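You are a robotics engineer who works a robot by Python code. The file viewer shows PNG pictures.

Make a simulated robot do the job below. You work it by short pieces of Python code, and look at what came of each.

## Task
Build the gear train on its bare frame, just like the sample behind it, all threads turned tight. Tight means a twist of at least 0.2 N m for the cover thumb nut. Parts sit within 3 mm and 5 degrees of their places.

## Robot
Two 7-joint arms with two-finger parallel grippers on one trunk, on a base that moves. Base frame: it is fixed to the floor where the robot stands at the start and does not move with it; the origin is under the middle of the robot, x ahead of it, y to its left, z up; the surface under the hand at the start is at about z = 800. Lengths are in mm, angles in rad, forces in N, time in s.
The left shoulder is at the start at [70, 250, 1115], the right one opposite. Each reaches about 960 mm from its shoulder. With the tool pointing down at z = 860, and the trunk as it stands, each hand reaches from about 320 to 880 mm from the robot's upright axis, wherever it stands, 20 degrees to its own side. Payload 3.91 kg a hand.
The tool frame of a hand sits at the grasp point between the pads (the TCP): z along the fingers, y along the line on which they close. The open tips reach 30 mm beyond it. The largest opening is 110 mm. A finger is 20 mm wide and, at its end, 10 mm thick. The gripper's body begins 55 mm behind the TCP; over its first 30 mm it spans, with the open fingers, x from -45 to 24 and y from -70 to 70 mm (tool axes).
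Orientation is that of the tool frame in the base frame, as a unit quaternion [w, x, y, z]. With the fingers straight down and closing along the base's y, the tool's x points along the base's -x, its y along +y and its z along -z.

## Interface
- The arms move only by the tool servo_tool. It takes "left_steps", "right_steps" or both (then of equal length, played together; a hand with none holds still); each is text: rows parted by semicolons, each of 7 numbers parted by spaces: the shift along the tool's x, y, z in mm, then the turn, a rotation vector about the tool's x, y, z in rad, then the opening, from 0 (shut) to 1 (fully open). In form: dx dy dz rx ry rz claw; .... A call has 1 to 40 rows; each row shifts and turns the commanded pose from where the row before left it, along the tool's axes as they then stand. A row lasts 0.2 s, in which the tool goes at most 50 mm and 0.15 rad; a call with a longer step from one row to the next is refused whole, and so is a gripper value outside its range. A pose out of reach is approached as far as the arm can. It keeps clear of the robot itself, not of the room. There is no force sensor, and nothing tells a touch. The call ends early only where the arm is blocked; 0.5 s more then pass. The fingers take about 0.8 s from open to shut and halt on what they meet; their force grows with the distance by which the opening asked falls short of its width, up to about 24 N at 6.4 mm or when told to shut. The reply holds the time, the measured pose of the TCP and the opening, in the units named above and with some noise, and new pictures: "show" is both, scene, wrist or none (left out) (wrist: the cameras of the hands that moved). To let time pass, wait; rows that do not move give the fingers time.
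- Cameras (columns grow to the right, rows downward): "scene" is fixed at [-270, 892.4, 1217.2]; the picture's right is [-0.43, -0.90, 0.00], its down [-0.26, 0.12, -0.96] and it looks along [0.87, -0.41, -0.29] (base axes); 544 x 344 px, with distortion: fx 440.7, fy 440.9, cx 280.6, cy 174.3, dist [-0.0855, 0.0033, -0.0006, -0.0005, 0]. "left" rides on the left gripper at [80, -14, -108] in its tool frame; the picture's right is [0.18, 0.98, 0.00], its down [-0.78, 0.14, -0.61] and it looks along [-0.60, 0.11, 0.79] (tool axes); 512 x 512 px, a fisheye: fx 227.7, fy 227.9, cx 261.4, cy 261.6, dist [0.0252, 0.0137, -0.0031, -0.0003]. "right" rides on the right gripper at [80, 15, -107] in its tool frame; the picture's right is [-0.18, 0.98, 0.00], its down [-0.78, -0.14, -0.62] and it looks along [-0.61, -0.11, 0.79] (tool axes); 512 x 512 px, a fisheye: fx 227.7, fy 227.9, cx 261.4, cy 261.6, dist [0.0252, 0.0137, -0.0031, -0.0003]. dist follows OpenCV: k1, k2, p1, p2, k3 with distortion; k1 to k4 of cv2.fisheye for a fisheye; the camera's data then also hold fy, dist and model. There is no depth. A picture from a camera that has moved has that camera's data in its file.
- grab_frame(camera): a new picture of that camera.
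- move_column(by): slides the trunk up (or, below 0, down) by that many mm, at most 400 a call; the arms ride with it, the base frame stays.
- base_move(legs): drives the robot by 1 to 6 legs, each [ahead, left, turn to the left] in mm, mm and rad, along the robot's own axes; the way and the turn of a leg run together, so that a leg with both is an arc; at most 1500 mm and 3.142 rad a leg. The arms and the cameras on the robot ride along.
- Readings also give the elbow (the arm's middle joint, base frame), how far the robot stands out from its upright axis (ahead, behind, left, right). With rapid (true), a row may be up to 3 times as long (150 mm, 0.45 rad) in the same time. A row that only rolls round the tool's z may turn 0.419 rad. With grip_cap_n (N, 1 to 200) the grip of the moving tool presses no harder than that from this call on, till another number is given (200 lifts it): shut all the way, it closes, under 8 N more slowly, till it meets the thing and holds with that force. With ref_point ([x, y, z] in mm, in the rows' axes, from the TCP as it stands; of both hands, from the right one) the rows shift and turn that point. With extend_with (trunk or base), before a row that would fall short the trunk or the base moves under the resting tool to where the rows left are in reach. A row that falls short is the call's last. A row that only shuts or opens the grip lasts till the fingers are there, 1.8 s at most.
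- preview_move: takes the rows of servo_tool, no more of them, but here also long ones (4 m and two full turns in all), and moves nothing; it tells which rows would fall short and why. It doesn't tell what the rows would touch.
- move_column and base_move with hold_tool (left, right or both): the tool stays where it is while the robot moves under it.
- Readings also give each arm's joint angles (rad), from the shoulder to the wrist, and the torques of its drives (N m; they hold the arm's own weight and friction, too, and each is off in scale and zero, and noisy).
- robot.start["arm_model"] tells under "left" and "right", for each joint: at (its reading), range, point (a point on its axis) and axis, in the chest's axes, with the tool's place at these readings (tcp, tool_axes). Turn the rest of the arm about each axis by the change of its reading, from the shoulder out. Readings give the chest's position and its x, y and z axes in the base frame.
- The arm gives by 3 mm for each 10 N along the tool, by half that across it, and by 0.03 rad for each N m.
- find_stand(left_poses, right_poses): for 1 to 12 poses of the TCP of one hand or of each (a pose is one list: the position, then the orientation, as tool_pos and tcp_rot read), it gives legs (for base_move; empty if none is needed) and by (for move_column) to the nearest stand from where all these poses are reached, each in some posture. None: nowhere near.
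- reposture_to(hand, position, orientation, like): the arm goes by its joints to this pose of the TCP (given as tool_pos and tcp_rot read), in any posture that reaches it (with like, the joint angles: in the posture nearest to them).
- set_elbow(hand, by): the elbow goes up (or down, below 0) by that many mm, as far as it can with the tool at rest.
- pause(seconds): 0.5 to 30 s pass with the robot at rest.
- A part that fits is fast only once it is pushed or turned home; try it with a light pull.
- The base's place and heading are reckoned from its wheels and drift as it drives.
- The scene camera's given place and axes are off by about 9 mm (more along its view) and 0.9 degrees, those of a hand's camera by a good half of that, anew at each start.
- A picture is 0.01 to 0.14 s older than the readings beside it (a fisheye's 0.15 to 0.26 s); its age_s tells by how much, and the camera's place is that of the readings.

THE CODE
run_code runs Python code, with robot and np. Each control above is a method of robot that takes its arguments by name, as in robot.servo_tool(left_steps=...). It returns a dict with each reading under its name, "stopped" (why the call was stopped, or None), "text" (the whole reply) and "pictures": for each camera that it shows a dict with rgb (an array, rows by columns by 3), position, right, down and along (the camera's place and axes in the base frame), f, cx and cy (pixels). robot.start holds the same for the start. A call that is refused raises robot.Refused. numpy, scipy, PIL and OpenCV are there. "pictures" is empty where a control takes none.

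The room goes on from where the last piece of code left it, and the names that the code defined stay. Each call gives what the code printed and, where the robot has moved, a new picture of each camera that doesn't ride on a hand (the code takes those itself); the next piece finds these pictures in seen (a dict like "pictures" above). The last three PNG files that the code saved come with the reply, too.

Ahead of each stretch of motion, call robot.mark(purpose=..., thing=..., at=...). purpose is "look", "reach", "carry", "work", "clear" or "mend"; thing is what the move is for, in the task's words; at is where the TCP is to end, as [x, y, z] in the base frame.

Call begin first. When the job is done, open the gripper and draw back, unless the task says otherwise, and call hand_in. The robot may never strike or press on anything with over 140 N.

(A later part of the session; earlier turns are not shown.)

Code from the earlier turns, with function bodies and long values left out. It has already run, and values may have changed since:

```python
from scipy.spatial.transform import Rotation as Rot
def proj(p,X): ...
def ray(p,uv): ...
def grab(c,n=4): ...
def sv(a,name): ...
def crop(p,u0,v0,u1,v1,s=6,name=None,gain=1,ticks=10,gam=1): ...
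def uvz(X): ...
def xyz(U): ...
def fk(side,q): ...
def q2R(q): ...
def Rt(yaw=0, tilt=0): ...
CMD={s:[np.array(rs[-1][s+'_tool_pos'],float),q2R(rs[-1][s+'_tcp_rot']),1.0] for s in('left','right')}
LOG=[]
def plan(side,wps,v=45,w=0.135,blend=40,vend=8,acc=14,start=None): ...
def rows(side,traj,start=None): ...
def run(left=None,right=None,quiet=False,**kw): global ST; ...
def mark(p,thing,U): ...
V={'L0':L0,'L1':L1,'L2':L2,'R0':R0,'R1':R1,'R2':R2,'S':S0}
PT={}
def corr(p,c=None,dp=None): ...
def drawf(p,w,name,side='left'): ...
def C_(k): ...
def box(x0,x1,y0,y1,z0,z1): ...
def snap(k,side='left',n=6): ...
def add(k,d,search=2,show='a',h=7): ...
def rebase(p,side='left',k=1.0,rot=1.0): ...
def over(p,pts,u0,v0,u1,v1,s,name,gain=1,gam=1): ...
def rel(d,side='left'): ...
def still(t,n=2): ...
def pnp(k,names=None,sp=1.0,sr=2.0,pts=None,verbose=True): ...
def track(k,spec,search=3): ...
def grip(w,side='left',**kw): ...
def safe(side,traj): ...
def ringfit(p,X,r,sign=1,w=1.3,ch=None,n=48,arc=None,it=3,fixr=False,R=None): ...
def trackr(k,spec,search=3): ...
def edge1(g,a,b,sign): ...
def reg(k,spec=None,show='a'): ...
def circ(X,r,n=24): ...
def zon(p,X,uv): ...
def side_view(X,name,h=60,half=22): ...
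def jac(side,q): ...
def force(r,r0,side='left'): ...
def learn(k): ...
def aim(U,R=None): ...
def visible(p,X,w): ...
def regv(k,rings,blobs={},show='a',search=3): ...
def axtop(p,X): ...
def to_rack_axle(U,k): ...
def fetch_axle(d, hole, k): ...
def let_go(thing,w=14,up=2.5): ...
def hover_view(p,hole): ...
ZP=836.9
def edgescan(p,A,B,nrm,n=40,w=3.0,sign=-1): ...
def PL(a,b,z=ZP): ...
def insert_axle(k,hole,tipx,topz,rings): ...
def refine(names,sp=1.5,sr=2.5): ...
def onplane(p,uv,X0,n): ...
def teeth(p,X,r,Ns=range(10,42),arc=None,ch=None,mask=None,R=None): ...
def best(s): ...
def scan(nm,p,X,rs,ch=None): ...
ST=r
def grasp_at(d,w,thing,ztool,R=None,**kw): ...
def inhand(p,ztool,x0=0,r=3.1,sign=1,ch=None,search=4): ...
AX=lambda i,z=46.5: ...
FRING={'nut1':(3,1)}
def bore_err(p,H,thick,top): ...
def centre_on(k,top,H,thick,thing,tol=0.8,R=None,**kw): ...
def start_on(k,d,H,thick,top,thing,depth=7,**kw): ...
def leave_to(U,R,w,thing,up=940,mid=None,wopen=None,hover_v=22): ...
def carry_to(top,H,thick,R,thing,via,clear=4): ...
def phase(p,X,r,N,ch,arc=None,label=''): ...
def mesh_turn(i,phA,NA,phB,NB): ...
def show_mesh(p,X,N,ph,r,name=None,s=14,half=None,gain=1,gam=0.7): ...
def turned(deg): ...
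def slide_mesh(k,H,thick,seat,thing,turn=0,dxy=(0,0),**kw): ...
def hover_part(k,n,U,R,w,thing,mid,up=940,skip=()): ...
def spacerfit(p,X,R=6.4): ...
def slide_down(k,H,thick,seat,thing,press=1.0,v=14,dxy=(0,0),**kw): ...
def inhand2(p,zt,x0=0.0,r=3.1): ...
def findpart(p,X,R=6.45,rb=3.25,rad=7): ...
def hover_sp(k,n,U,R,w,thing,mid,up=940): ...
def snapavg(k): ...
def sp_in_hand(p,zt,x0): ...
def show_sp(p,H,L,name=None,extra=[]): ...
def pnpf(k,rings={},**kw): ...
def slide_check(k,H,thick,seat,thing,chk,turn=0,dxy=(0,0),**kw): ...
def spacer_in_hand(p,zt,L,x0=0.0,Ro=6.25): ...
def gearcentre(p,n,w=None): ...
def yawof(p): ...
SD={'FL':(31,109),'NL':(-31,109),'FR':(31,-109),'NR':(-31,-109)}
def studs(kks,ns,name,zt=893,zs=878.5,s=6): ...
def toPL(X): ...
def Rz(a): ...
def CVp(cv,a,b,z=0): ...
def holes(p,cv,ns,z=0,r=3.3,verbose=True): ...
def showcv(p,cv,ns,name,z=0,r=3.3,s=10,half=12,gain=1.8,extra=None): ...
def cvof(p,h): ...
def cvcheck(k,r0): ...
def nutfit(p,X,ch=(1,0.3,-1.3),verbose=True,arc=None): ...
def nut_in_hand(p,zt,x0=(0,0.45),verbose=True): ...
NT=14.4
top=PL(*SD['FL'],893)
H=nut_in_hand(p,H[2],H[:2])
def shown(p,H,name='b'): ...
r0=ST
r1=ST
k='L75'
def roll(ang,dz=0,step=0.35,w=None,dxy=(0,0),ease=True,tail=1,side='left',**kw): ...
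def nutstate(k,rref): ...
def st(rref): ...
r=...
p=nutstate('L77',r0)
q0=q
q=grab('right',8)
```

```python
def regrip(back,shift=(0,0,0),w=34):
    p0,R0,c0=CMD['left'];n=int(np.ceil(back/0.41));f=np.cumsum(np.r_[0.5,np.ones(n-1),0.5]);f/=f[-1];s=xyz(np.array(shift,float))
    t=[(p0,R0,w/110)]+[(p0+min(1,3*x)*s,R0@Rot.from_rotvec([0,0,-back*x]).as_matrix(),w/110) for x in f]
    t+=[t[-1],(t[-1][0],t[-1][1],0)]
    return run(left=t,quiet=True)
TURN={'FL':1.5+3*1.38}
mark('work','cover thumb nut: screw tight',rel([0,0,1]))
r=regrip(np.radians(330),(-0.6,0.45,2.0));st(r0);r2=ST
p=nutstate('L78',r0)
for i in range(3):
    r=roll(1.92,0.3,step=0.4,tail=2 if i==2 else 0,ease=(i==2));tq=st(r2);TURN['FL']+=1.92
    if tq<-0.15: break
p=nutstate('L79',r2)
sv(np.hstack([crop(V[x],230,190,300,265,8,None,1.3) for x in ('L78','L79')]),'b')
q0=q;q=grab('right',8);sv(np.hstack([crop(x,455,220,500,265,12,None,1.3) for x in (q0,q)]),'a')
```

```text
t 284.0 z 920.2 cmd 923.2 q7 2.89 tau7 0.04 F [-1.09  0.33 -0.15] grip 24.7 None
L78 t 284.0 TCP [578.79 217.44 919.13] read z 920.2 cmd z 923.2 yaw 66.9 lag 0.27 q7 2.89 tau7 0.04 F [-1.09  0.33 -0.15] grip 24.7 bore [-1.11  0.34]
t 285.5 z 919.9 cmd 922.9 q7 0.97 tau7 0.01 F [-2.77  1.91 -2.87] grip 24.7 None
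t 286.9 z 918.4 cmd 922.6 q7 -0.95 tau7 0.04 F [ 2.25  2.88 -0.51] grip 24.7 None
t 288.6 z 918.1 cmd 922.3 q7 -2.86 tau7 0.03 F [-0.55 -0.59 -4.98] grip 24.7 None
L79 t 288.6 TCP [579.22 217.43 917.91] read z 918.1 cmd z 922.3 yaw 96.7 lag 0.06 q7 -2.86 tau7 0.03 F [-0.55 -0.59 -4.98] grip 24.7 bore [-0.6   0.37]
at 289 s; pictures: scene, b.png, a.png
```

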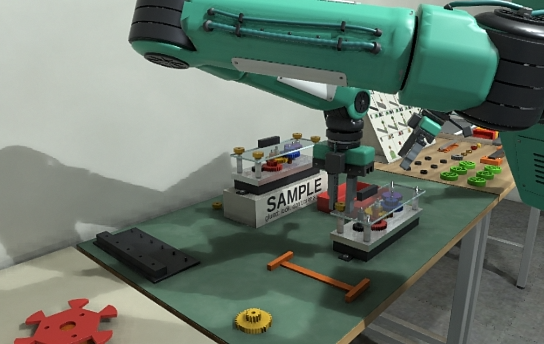

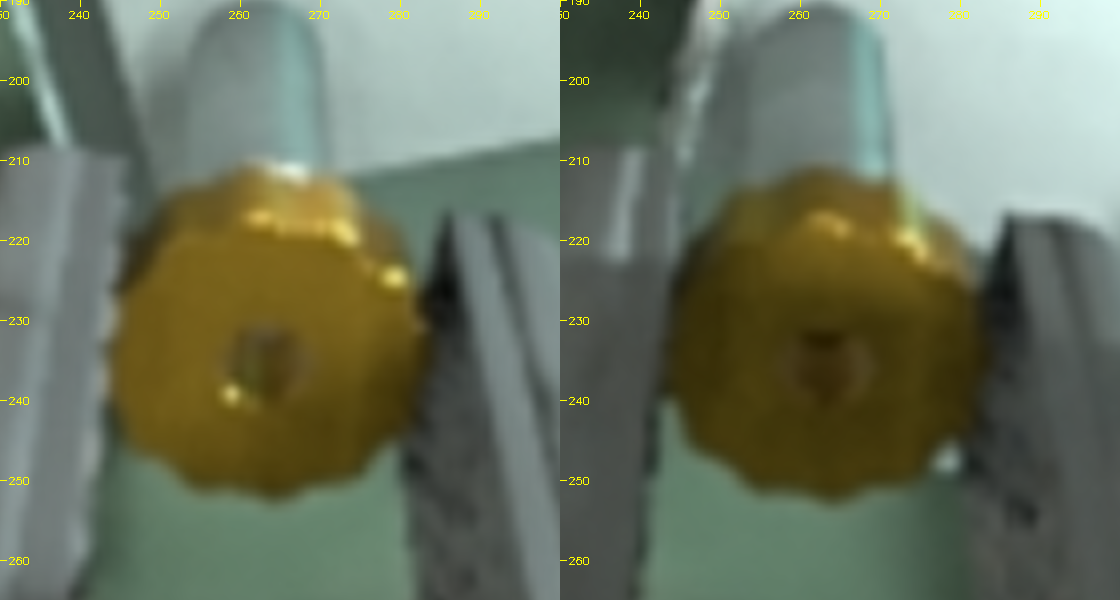

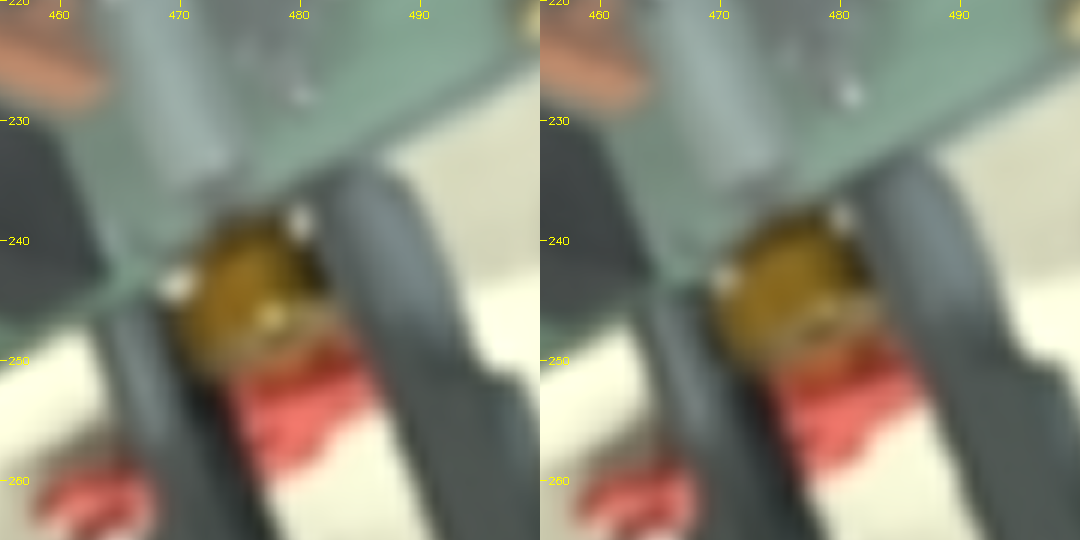

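```python
TURN['FL']=round(TURN['FL'],2)
r=regrip(np.radians(330),(0,0,-0.2));st(r0);r2=ST
for i in range(6):
    r=roll(0.96,0.19,step=0.33,tail=0,ease=False);tq=st(r2);TURN['FL']+=0.96
    if tq<-0.12: break
print(TURN)
p=nutstate('L80',r2)
sv(np.hstack([crop(V[x],230,190,300,265,8,None,1.3) for x in ('L78','L80')]),'b')
q0=q;q=grab('right',8);sv(np.hstack([crop(x,455,220,500,265,12,None,1.3) for x in (q0,q)]),'a')
```

```text
t 293.2 z 918.1 cmd 922.1 q7 2.89 tau7 0.01 F [-2.76 -0.02 -0.67] grip 24.7 None
t 294.3 z 918.0 cmd 921.9 q7 1.92 tau7 0.04 F [-0.14  0.45 -1.59] grip 24.7 None
t 295.3 z 916.8 cmd 921.7 q7 0.97 tau7 0.05 F [-1.4   3.73  1.64] grip 24.7 None
t 296.3 z 916.6 cmd 921.6 q7 0.01 tau7 0.07 F [ 1.55  3.88 -1.72] grip 24.7 None
t 297.2 z 917.2 cmd 921.4 q7 -0.94 tau7 0.04 F [ 2.2   2.51 -1.9 ] grip 24.7 None
t 298.3 z 917.1 cmd 921.2 q7 -1.90 tau7 0.04 F [2.08 4.54 0.35] grip 24.7 None
t 299.3 z 917.4 cmd 921.0 q7 -2.86 tau7 0.03 F [ 1.69  3.61 -2.94] grip 24.7 None
{'FL': 17.160000000000004}
L80 t 299.3 TCP [579.33 216.95 916.77] read z 917.4 cmd z 921.0 yaw 98.9 lag 2.35 q7 -2.86 tau7 0.03 F [ 1.69  3.61 -2.94] grip 24.7 bore [-0.7   0.46]
at 299 s; pictures: scene, b.png, a.png
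```

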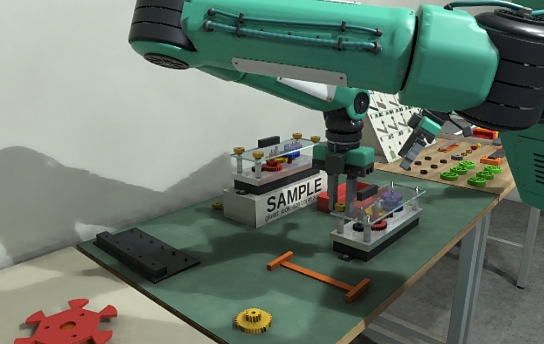

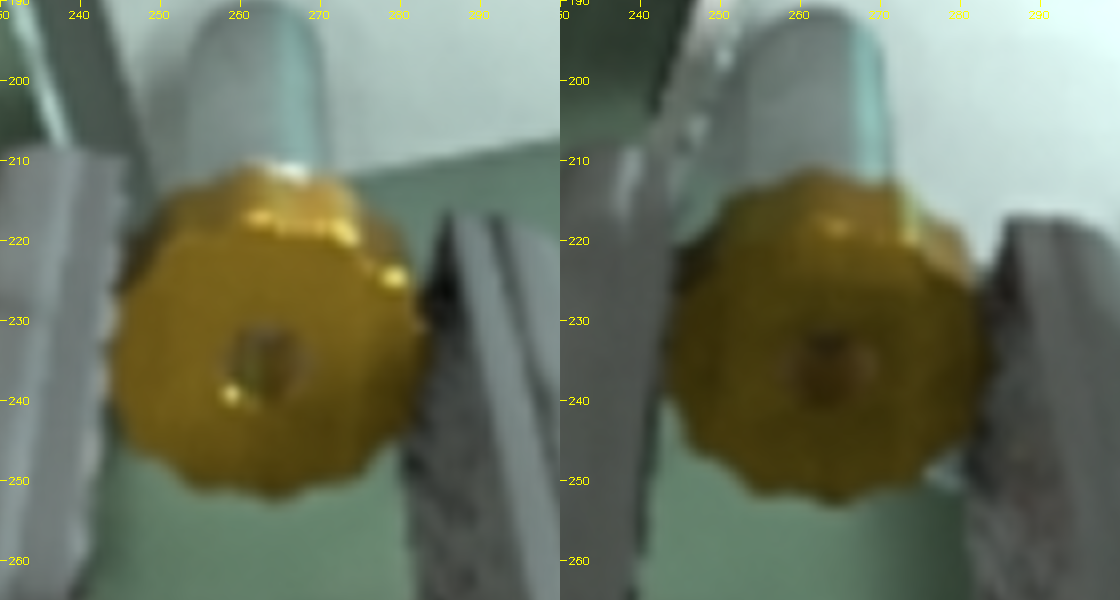

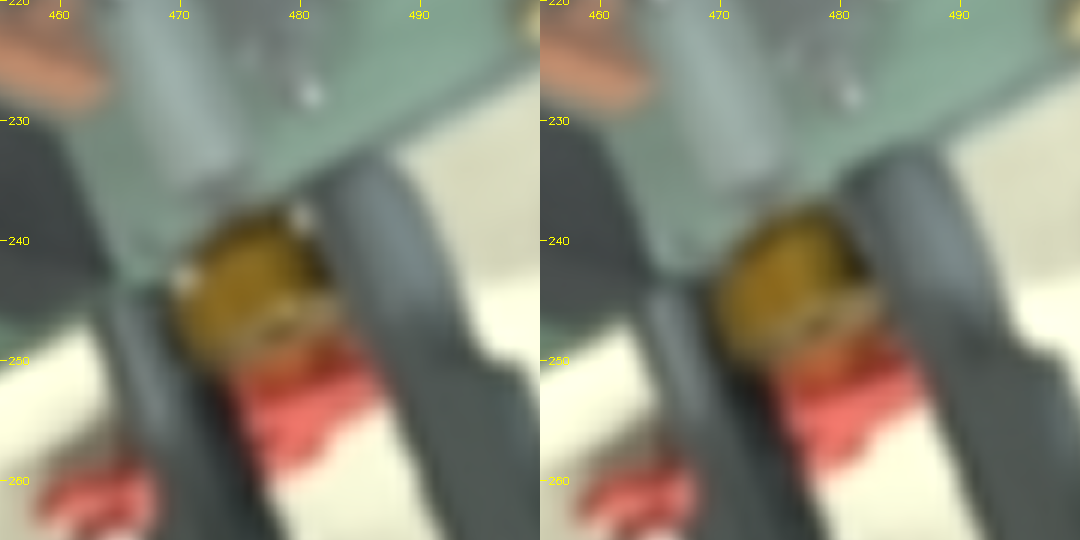

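```python
r=regrip(np.radians(330),(0,-0.2,0.0));st(r0);r2=ST
for i in range(8):
    r=roll(0.72,0.14,step=0.25,tail=0,ease=False);tq=st(r2);TURN['FL']+=0.72
    if tq<-0.10: break
print(TURN)
p=nutstate('L81',r2)
sv(np.hstack([crop(V[x],230,190,300,265,8,None,1.3) for x in ('L80','L81')]),'b')
q0=q;q=grab('right',8);sv(np.hstack([crop(x,455,220,500,265,12,None,1.3) for x in (q0,q)]),'a')
```

```text
t 304.0 z 916.9 cmd 921.0 q7 2.89 tau7 0.10 F [-0.93  0.04 -0.9 ] grip 24.8 None
t 305.1 z 915.3 cmd 920.8 q7 2.17 tau7 0.09 F [-0.47  0.89  0.59] grip 24.8 None
t 306.1 z 915.2 cmd 920.7 q7 1.46 tau7 -0.01 F [-3.13  2.54  1.28] grip 24.8 None
t 307.0 z 915.9 cmd 920.6 q7 0.74 tau7 -0.02 F [-2.18  3.8   2.35] grip 24.8 None
t 308.1 z 915.8 cmd 920.4 q7 0.02 tau7 0.03 F [-0.64  4.86  3.19] grip 24.8 None
t 309.0 z 917.3 cmd 920.3 q7 -0.69 tau7 0.09 F [1.14 3.61 2.41] grip 24.8 None
t 310.2 z 917.3 cmd 920.1 q7 -1.42 tau7 0.02 F [2.26 2.18 3.11] grip 24.8 None
t 311.2 z 915.4 cmd 920.0 q7 -2.14 tau7 -0.01 F [3.65 0.06 1.08] grip 24.8 None
t 312.2 z 915.3 cmd 919.9 q7 -2.85 tau7 0.00 F [ 2.61 -2.35  4.36] grip 24.8 None
{'FL': 22.919999999999995}
L81 t 312.2 TCP [579.18 218.12 915.24] read z 915.3 cmd z 919.9 yaw 98.3 lag 1.77 q7 -2.85 tau7 0.00 F [ 2.61 -2.35  4.36] grip 24.8 bore [-0.35  0.28]
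at 312 s; pictures: scene, b.png, a.png
```

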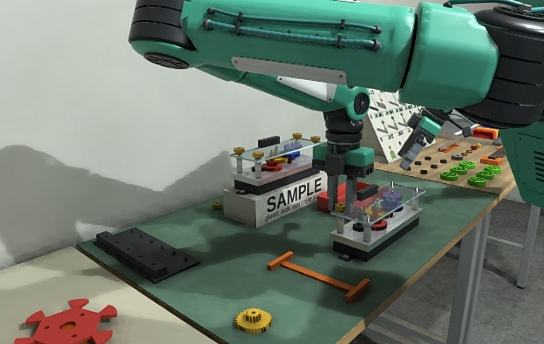

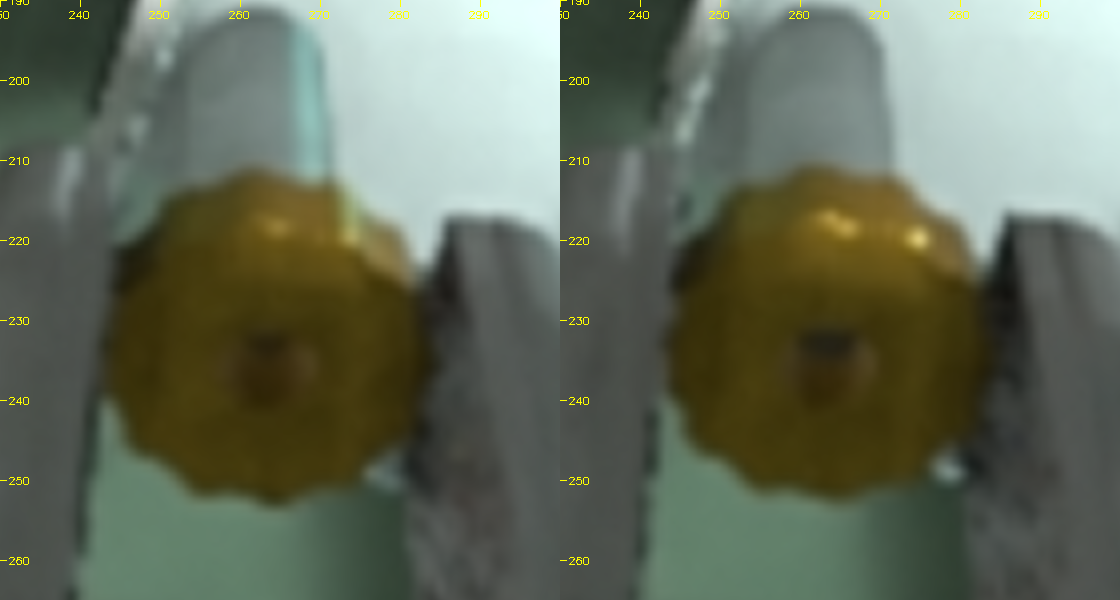

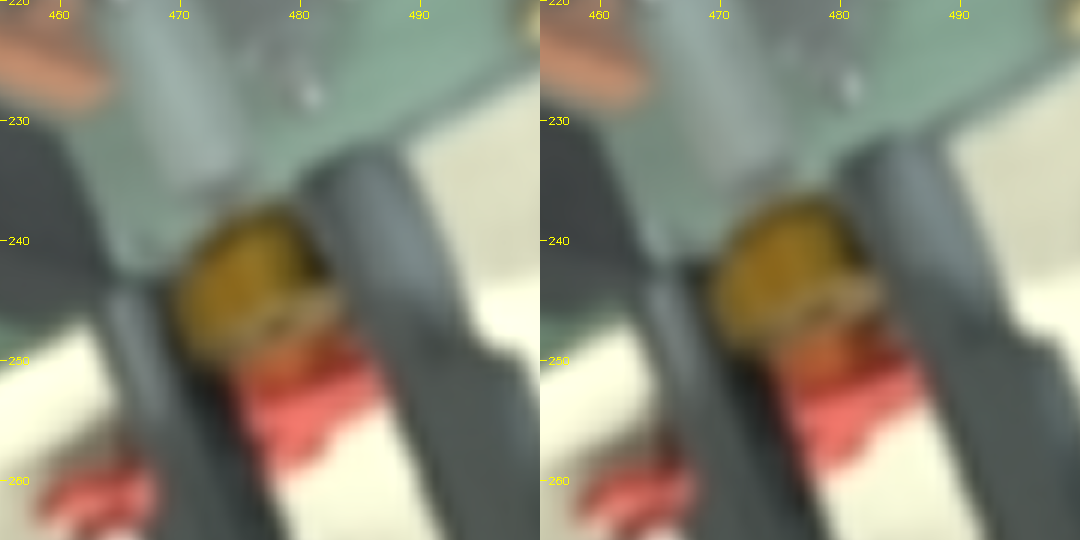

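```python
r=regrip(np.radians(330),(0,0,-0.3));st(r0);r2=ST
for i in range(8):
    r=roll(0.72,0.16,step=0.25,tail=0,ease=False);tq=st(r2);TURN['FL']+=0.72
    if tq<-0.10: break
print(TURN)
p=nutstate('L82',r2)
sv(np.hstack([crop(V[x],230,190,300,265,8,None,1.3) for x in ('L81','L82')]),'b')
q0=q;q=grab('right',8);sv(np.hstack([crop(x,455,220,500,265,12,None,1.3) for x in (q0,q)]),'a')
```

```text
t 316.8 z 915.2 cmd 919.6 q7 2.88 tau7 0.01 F [-2.77  0.86 -1.14] grip 24.8 None
t 317.8 z 915.3 cmd 919.4 q7 2.16 tau7 0.05 F [-0.89  1.32  0.46] grip 24.8 None
t 318.8 z 916.8 cmd 919.2 q7 1.45 tau7 0.02 F [1.2  2.53 0.09] grip 24.8 None
t 319.8 z 916.9 cmd 919.1 q7 0.73 tau7 -0.05 F [ 0.57  2.72 -1.26] grip 24.8 None
t 320.9 z 915.7 cmd 918.9 q7 0.01 tau7 -0.02 F [ 3.9  -1.55 -2.61] grip 24.8 None
t 322.0 z 915.2 cmd 918.8 q7 -0.70 tau7 -0.04 F [ 1.6  -0.64 -6.05] grip 24.8 None
t 323.0 z 915.2 cmd 918.6 q7 -1.42 tau7 -0.19 F [ 1.12 -0.59 -6.72] grip 24.8 None
{'FL': 27.239999999999988}
L82 t 323.0 TCP [582.6  221.22 915.23] read z 915.2 cmd z 918.6 yaw -180.0 lag 1.02 q7 -1.42 tau7 -0.19 F [ 1.12 -0.59 -6.72] grip 24.8 bore [-1.6  0.5]
at 323 s; pictures: scene, b.png, a.png
```

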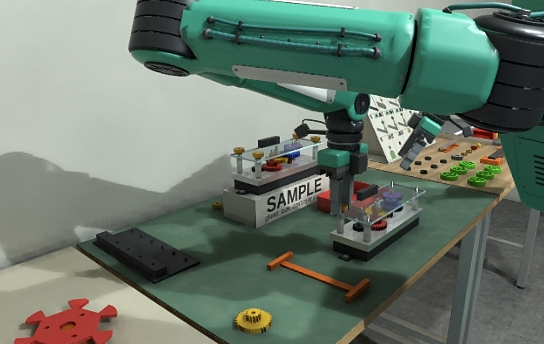

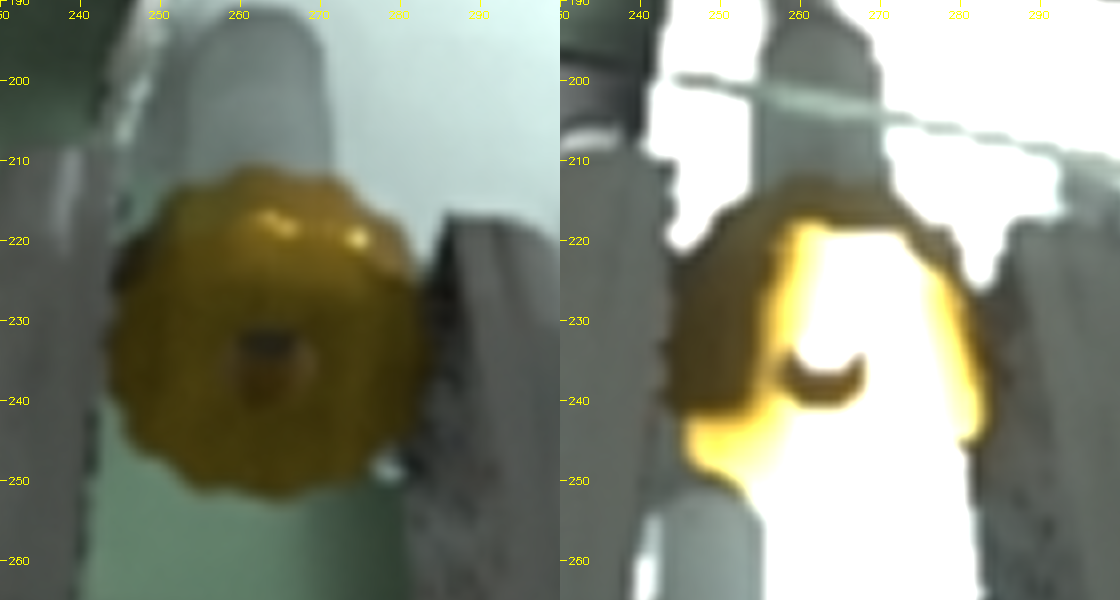

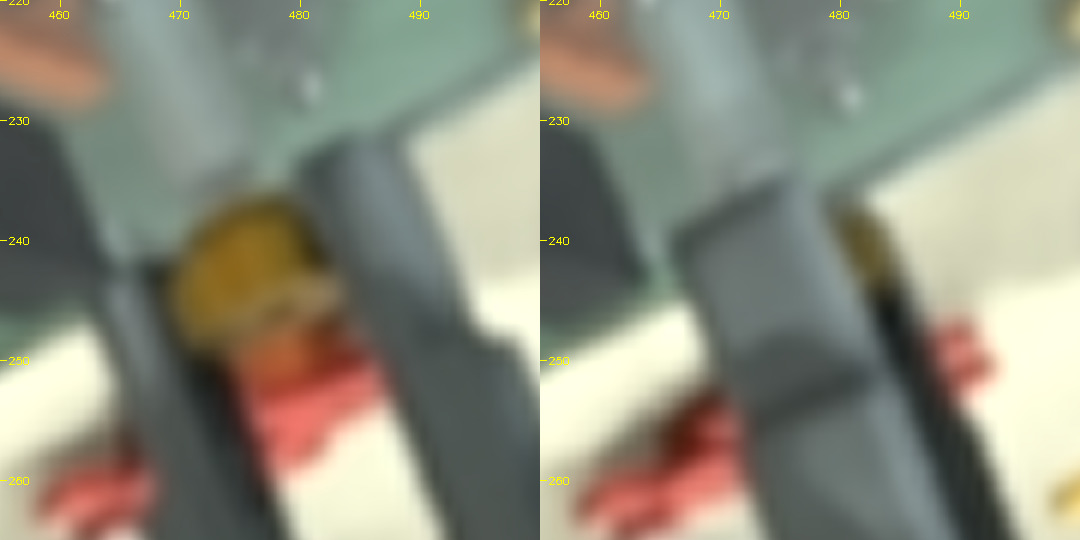

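```python
for i in range(4):
    r=roll(0.16,0,step=0.08,tail=1,ease=False);tq=st(r2);TURN['FL']+=0.16
    if tq<-0.34: break
print(TURN)
snap('L83')
sv(np.hstack([crop(V[x],230,190,300,265,8,None,1.0) for x in ('L82','L83')]),'b')
```

```text
t 323.9 z 914.8 cmd 918.6 q7 -1.58 tau7 -0.30 F [ 3.58 -0.97 -6.05] grip 24.8 None
t 324.6 z 914.8 cmd 918.6 q7 -1.73 tau7 -0.17 F [ 3.84 -0.11 -6.64] grip 25.1 None
t 325.3 z 914.8 cmd 918.6 q7 -1.90 tau7 -0.15 F [ 2.61  0.07 -5.59] grip 25.0 None
t 326.1 z 914.8 cmd 918.6 q7 -2.06 tau7 -0.13 F [ 5.75 -4.05 -8.57] grip 24.6 None
{'FL': 27.87999999999999}
L83 TCP from camera [576.59 218.07 915.76] minus cmd [ 0.27  0.43 -2.84] rot [ 1.69 -2.33  5.53]
at 326 s; pictures: scene, b.png
```

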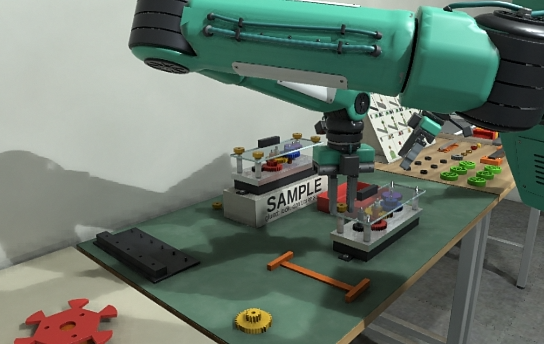

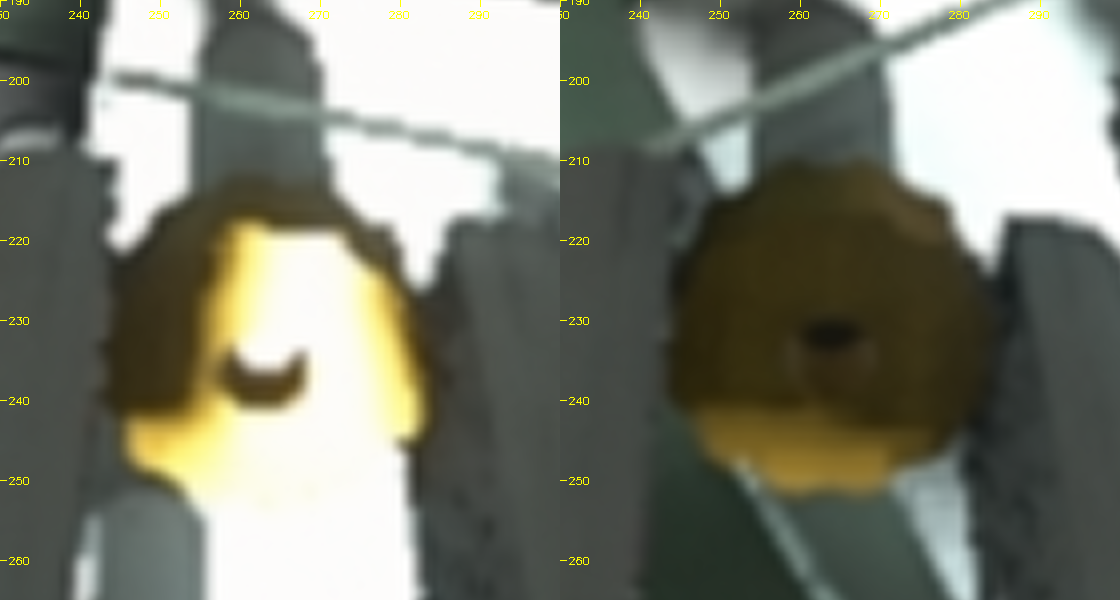

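```python
T_,R_,pts=fk('left',ST['left_joint angles']);print([np.round(x-T_,0) for x in pts])
def foot(U,yaw,hy=57.5):
    ex=-np.array([np.cos(np.radians(yaw)),np.sin(np.radians(yaw))]);ey=np.array([-np.sin(np.radians(yaw)),np.cos(np.radians(yaw))])
    out=[]
    for (x0,x1,y0,y1) in [(-24,24,-hy,hy),(-45,-24,-16,16),(24,104,-34,6),(-40,40,-20,20),(-28,28,-32,32)]:
        g=np.array([(x,y) for x in np.linspace(x0,x1,25) for y in np.linspace(y0,y1,25)]);out.append(np.array(U[:2])+g[:,:1]*ex+g[:,1:]*ey)
    return np.vstack(out)
def clear(U,yaw):
    P=foot(U,yaw);du=np.maximum(P[:,0]-883,0);dv=np.maximum(np.maximum(P[:,1]-233,-18-P[:,1]),0)
    return round(np.hypot(du,dv).min(),1),round(1025-P[:,0].max(),1)
for yaw in (-60,-75,-90,-105,-120,-135,-150): print(yaw,clear((946,224.5),yaw),clear((956,85.5),yaw))
for U in [(946,224.5,831),(946,224.5,1010),(956,85.5,831),(956,85.5,900),(956,85.5,1010)]:
    t=plan('left',[((600,240,960),None,None),((800,330,960),Rt(-150),None),((U[0],U[1],U[2]),Rt(-90),36)],v=48)
    print(U,robot.preview_move(left_steps='; '.join(rows('left',t[:40])))['text'][:600]);print()
# body's half length from the left camera: corners of the black bar
p=corr(V['L54'])
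for uv in [(108,277),(415,311),(81,320),(437,357)]:
    ry=p['R'].T@ray(p,np.array(uv,float))[0];c=p['R'].T@(p['position']-p['T']);t=(24-c[0])/ry[0];print(uv,c+t*ry)
```

```text
[array([-348.,  -63.,  265.]), array([-348.,   12.,  265.]), array([-282.,  111.,  282.]), array([-110.,  331.,  316.]), array([-62., 229., 274.]), array([ -1.,  -0., 190.]), array([ -1.,  -0., 135.])]
-60 (np.float64(1.2), np.float64(17.2)) (np.float64(0.0), np.float64(7.2))
-75 (np.float64(1.2), np.float64(17.2)) (np.float64(11.2), np.float64(7.2))
-90 (np.float64(5.5), np.float64(21.5)) (np.float64(15.5), np.float64(11.5))
-105 (np.float64(1.2), np.float64(17.2)) (np.float64(11.2), np.float64(7.2))
-120 (np.float64(1.2), np.float64(17.2)) (np.float64(11.2), np.float64(7.2))
-135 (np.float64(14.7), np.float64(1.2)) (np.float64(15.4), np.float64(-8.8))
-150 (np.float64(16.0), np.float64(-14.1)) (np.float64(23.5), np.float64(-24.1))
(946, 224.5, 831) every row is in reach

(946, 224.5, 1010) every row is in reach

(956, 85.5, 831) every row is in reach

(956, 85.5, 900) every row is in reach

(956, 85.5, 1010) every row is in reach

(108, 277) [ 24.   -51.96 -56.  ]
(415, 311) [ 24.    52.23 -54.85]
(81, 320) [ 24.   -52.02 -72.5 ]
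(437, 357) [ 24.    51.49 -74.75]
at 326 s; pictures: scene
```

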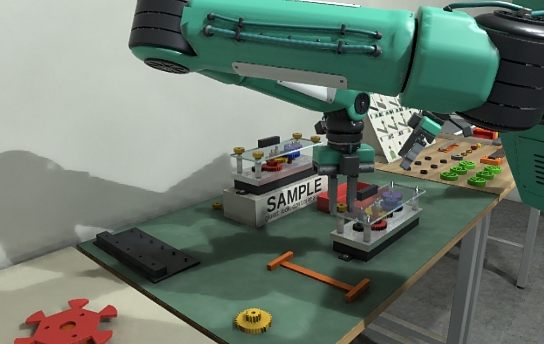

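```python
S=corr(grab('scene',8))
r=ST;Tt=np.array(r['left_tool_pos']);Wc=Tt+[0,0,190];E=np.array(r['left_elbow']);print(uvz(Wc),uvz(E))
T_,R_,pts=fk('left',r['left_joint angles']);P5=Tt+pts[4]-T_
ax=(P5-Wc)/np.linalg.norm(P5-Wc);print('forearm axis',uvz(ax))
n1=np.cross(ax,[0,0,1]);n1/=np.linalg.norm(n1);n2=np.cross(n1,ax)
a=np.linspace(0,2*np.pi,40)
rings=[Wc+s*ax+rr*(np.outer(np.cos(a),n1)+np.outer(np.sin(a),n2)) for s,rr in [(0,40),(60,45),(120,50),(200,55)]]
over(S,[Wc,Tt]+rings,200,20,400,180,5,'a',1.2);
```

```text
[ 577.13  220.08 1104.8 ] [ 611.3   568.04 1232.  ]
forearm axis [0.15 0.93 0.33]
at 326 s; pictures: a.png
```

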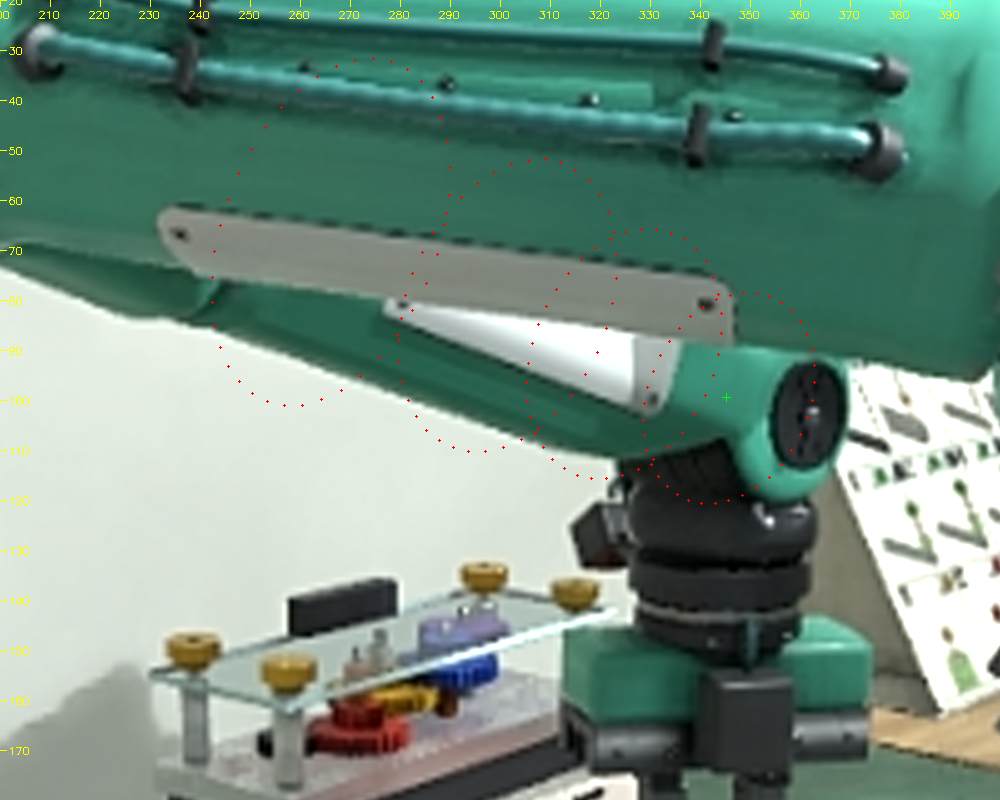

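```python
let_go('cover thumb nut',w=35,up=3)
U=np.array([949,264,860]);R=Rt(-90);h=aim(U,R);c=rel([0,0,0])
mark('reach','cover thumb nut behind the sample',U)
t=plan('left',[((c[0],c[1],950),None,None,25),((700,300,950),Rt(-150),None),((835,340,940),h[1],None),((h[0][0],325,895),None,36,35),(h[0],None,None,18)],blend=22)
print(len(t))
r=run(left=safe('left',still(t)))
p=snapavg('L84');Z,ro,ph=nutfit(p,PT['nut3']);d=uvz(Z-p['T']);print(d,yawof(p))
over(p,[circ(Z,3.2),circ(Z,12.7),circ(PT['sFL'],12.7)],0,100,400,450,3,'b',1.3);
over(p,[circ(Z,3.2),circ(Z,12.7)],220,220,310,300,10,'a',1.6);
```

```text
26
left t 332.4 uvz [951.86 265.14 857.  ] err [ 4.85  4.1  -4.32] rot err(mrad) [ 1.03 -2.86 -0.44] grip 34.7 stopped None
   q [1.583, 0.679, -2.039, 0.948, 1.859, -1.204, -0.932] tau [28.39, 0.0, 7.42, -2.72, -0.16, -0.12, 0.08] elbow [ 656.8  461.7 1176.7]
L84 TCP from camera [949.61 264.51 858.08] minus cmd [ 2.6   3.47 -3.24] rot [-0.12 -4.47  0.22]
nut [946.19 226.16 811.34] bore r 3.02 rms 0.14 rim r 12.68 off (-0.09 0.13) rib amp 0.24 dir 14.4
[ -4.54 -38.67 -46.2 ] -89.96728244204807
at 332 s; pictures: scene, b.png, a.png
```

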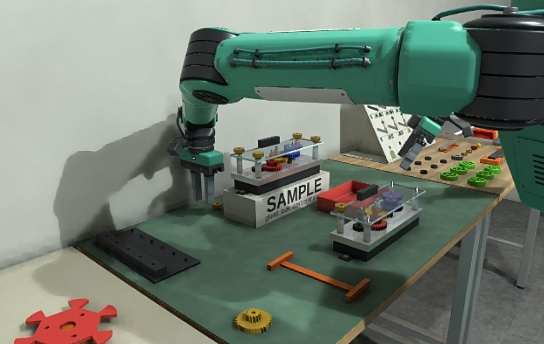

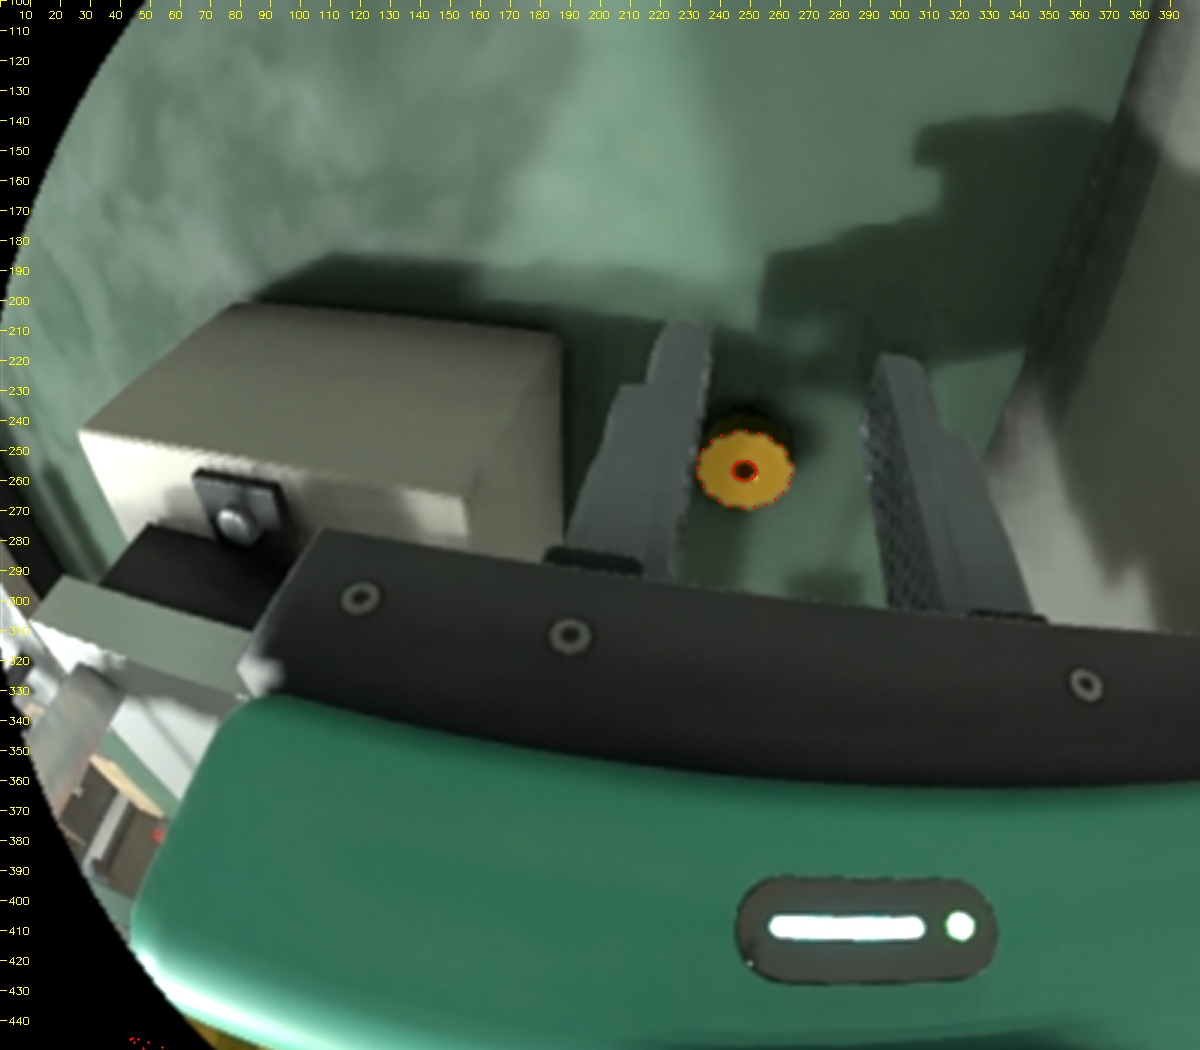

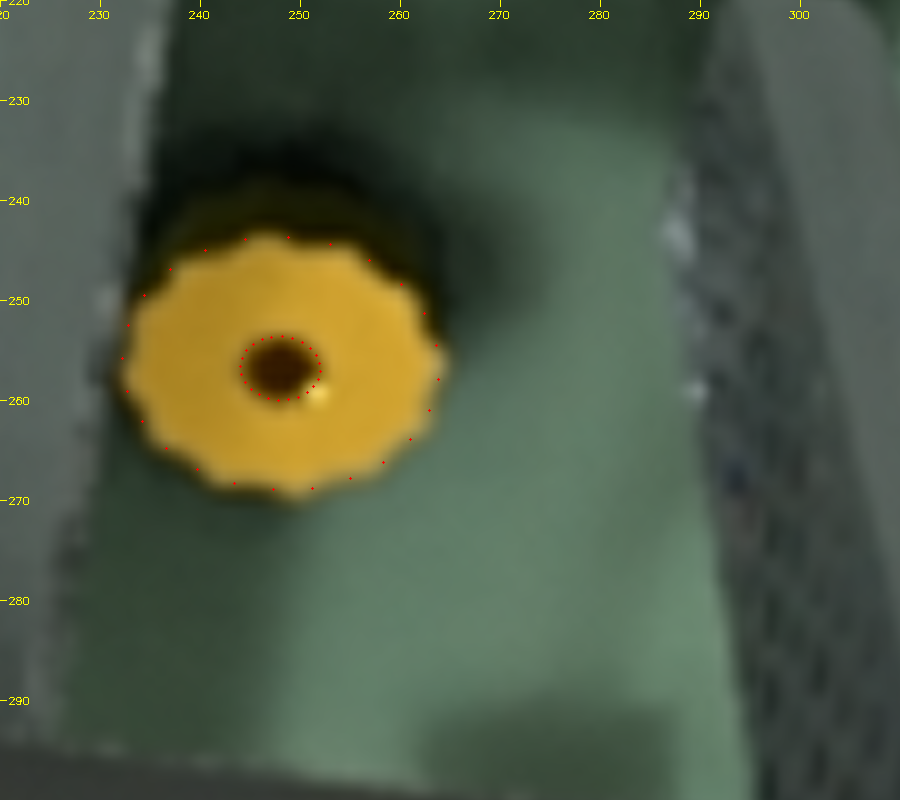

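```python
dd=d+[0.4,-0.7,0];r0=ST
mark('reach','cover thumb nut behind the sample',rel([dd[0],dd[1],dd[2]+20]))
r=run(left=safe('left',still(plan('left',[(rel([dd[0],dd[1],dd[2]+39]),None,None,16),(rel([dd[0],dd[1],dd[2]+20]),None,None,10)],blend=5,vend=5),1)))
print(force(r,r0))
r=grip(0)
p=snapavg('L85');zt=p['T'][2]-811.3;H=nut_in_hand(p,zt)
Xt=p['T']+p['R']@H
over(p,[circ(Xt,3.2),circ(Xt,12.7),circ(Xt-[0,0,8],12.7)],210,180,320,280,9,'b',1.5);
S=corr(grab('scene',6));crop(S,170,90,300,230,7,'a',1.1);
```

```text
left t 333.8 uvz [946.26 224.18 832.5 ] err [ 3.39  2.5  -2.62] rot err(mrad) [ 1.03 -2.86 -0.44] grip 34.7 stopped None
   q [1.525, 0.602, -2.009, 0.899, 1.841, -1.183, -0.892] tau [29.02, 0.99, 7.04, -2.29, -0.19, -0.09, 0.12] elbow [ 657.98  429.07 1159.8 ]
[-0.04  0.36  0.2 ]
left t 334.4 uvz [945.53 225.94 831.3 ] err [ 2.66  4.27 -3.82] rot err(mrad) [-1.73 -2.26 -0.43] grip 24.8 stopped None
   q [1.527, 0.602, -2.009, 0.899, 1.843, -1.185, -0.892] tau [29.4, -0.03, 7.08, -2.66, -0.1, -0.15, 0.04] elbow [ 660.49  428.81 1161.8 ]
L85 TCP from camera [945.1  224.36 832.82] minus cmd [ 2.23  2.69 -2.3 ] rot [ 0.54 -3.89 -0.8 ]
bore in hand [ 0.1   0.51 20.76] r 3.31 rms 0.13
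at 334 s; pictures: scene, b.png, a.png
```

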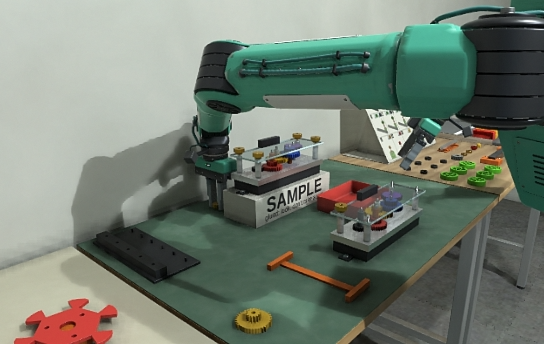

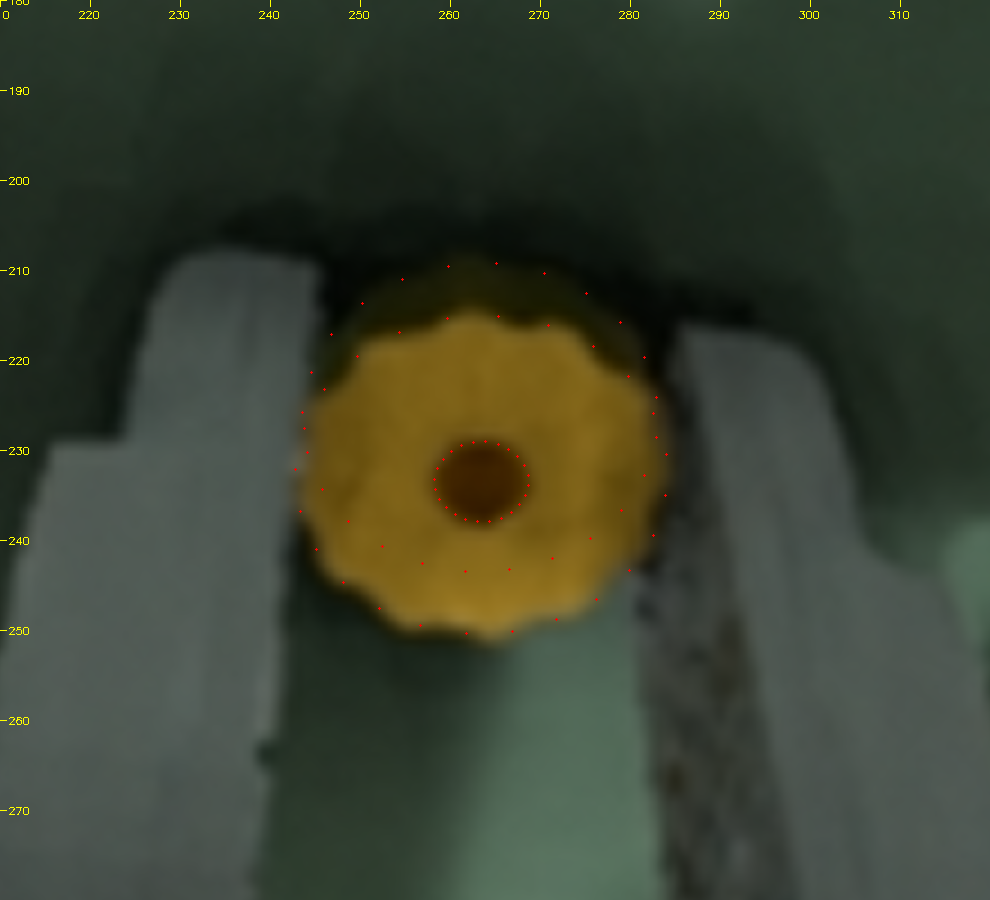

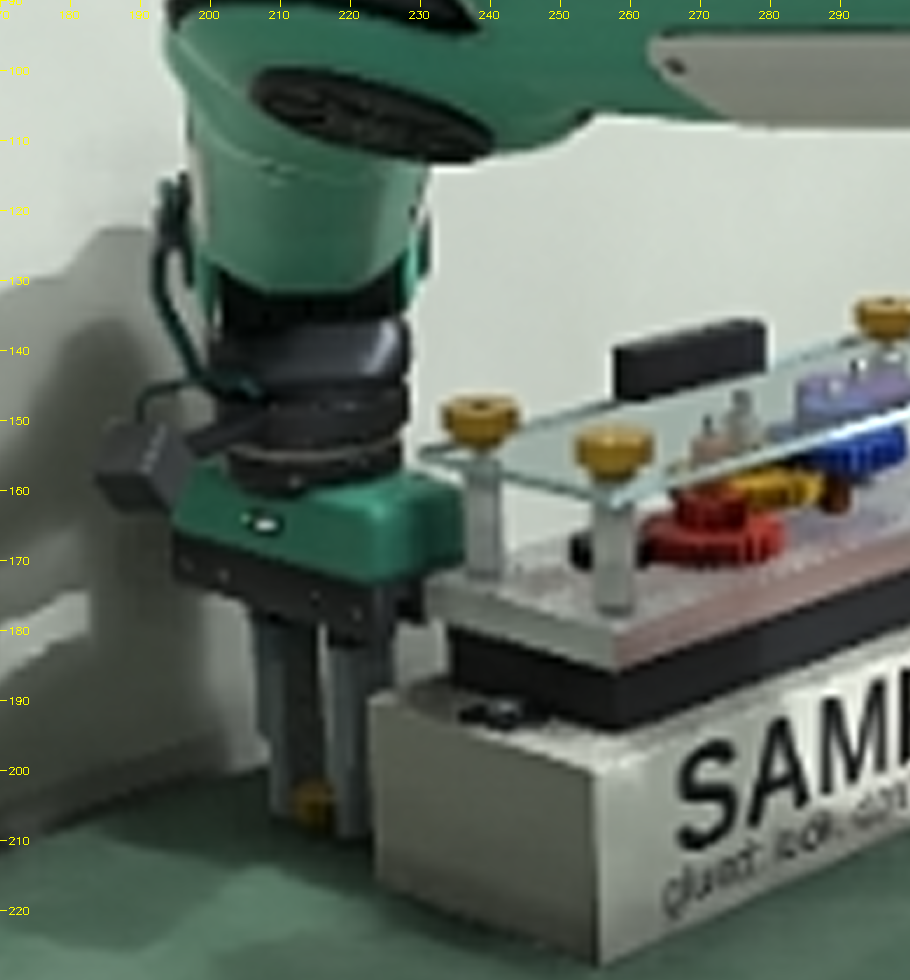

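```python
def to_stud(n,H,yaw,pre,clear=3.5):
    top=PL(*SD[n],893);R=Rt(yaw)
    U=uvz(top+[0,0,clear]-R@(np.array(H)+[0,0,NT]));h=aim(U,R)
    mark('carry','cover thumb nut onto its stud',U)
    t=plan('left',pre+[((h[0][0],h[0][1],h[0][2]+20),h[1],None),(h[0],None,None,12)],blend=22);print(len(t))
    run(left=safe('left',still(t)));return top
c=rel([0,0,0])
top=to_stud('NL',H,56,[((c[0]+2,c[1],c[2]+16),None,None,12),((c[0]+3,325,885),None,None,28),((835,340,945),None,None),((680,290,955),Rt(-20),None)])
k='L86';p=pnpf(k,FRING);H=nut_in_hand(p,H[2],H[:2]);print(bore_err(p,H,NT,top))
shown(p,H)
```

```text
29
left t 341.1 uvz [516.88 220.51 929.4 ] err [ 2.28  2.64 -5.05] rot err(mrad) [ 1.07 -0.93  3.93] grip 24.8 stopped None
   q [1.845, 0.929, -2.115, 2.45, 1.424, -1.237, 2.904] tau [16.2, -2.98, 6.93, 1.01, -0.09, -0.17, 0.03] elbow [ 614.11  556.11 1242.5 ]
L86 pnp TCP [516.2  219.69 929.48] minus cmd [ 1.6   1.83 -4.97] tilt [-4.36 -0.1   4.75] corr [ 0.54  0.04  0.18 -5.34 -1.36  2.59] {'near': (29, 0.06), 'far': (33, 0.06), 'left': (5, 0.28)} 
bore in hand [ 0.29  0.53 20.76] r 3.20 rms 0.15
[ 1.41 -0.85 -1.33]
at 341 s; pictures: scene, b.png
```

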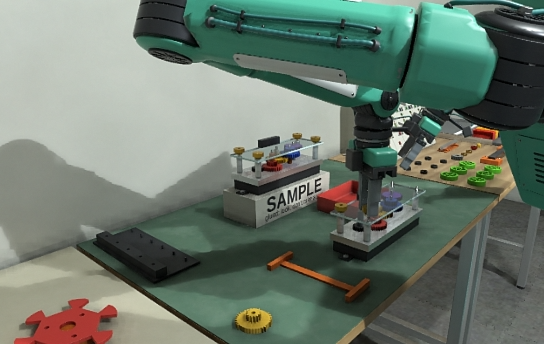

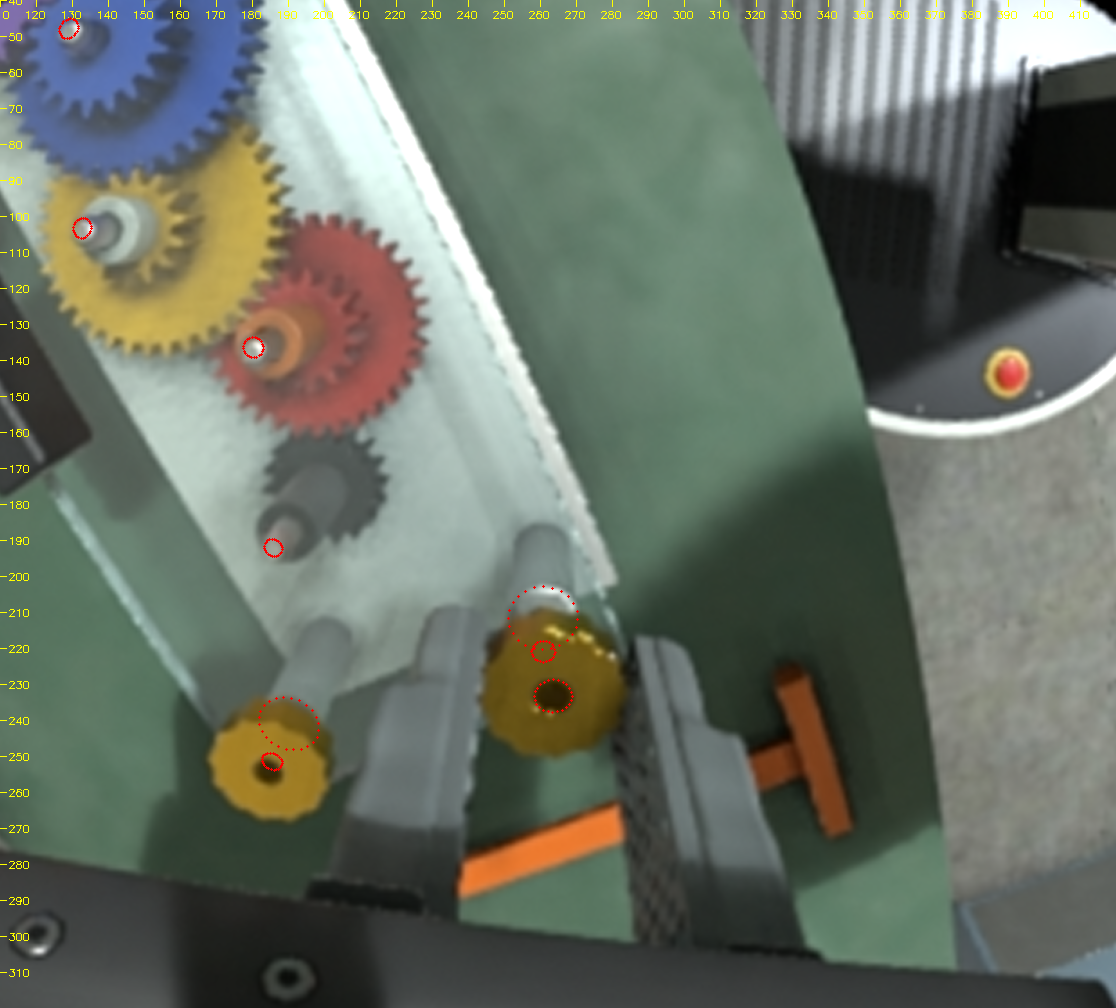

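```python
def postview(p,n,H,name='b'):
    Xt=p['T']+p['R']@H
    return over(p,[circ(Xt,3.2),circ(PL(*SD[n],878.5),7),circ(PL(*SD[n],ZP),7)],235,175,295,255,11,name,1.2)
k,d=centre_on(k,top,H,NT,'cover thumb nut onto its stud',tol=1.0);p=C_(k)
postview(p,'NL',H)
c=proj(p,AX(1,48.5));over(p,[circ(AX(1,48.5),1.8),circ(AX(1,41),6),circ(AX(2,48.5),1.8),circ(AX(2,41),6)],int(c[0])-25,int(c[1])-70,int(c[0])+35,int(c[1])+15,11,'a',1.4);
```

```text
bore to top [ 1.41 -0.85 -1.33]
L86c pnp TCP [518.08 218.52 929.37] minus cmd [ 2.08  1.51 -5.08] tilt [-1.53 -0.71  2.57] corr [ 2.16  1.48  1.14 -0.38 -0.66  0.02] {'near': (29, 0.08), 'far': (34, 0.05), 'left': (5, 0.1)} 
bore to top [-0.5   0.22 -1.21]
at 342 s; pictures: scene, b.png, a.png
```

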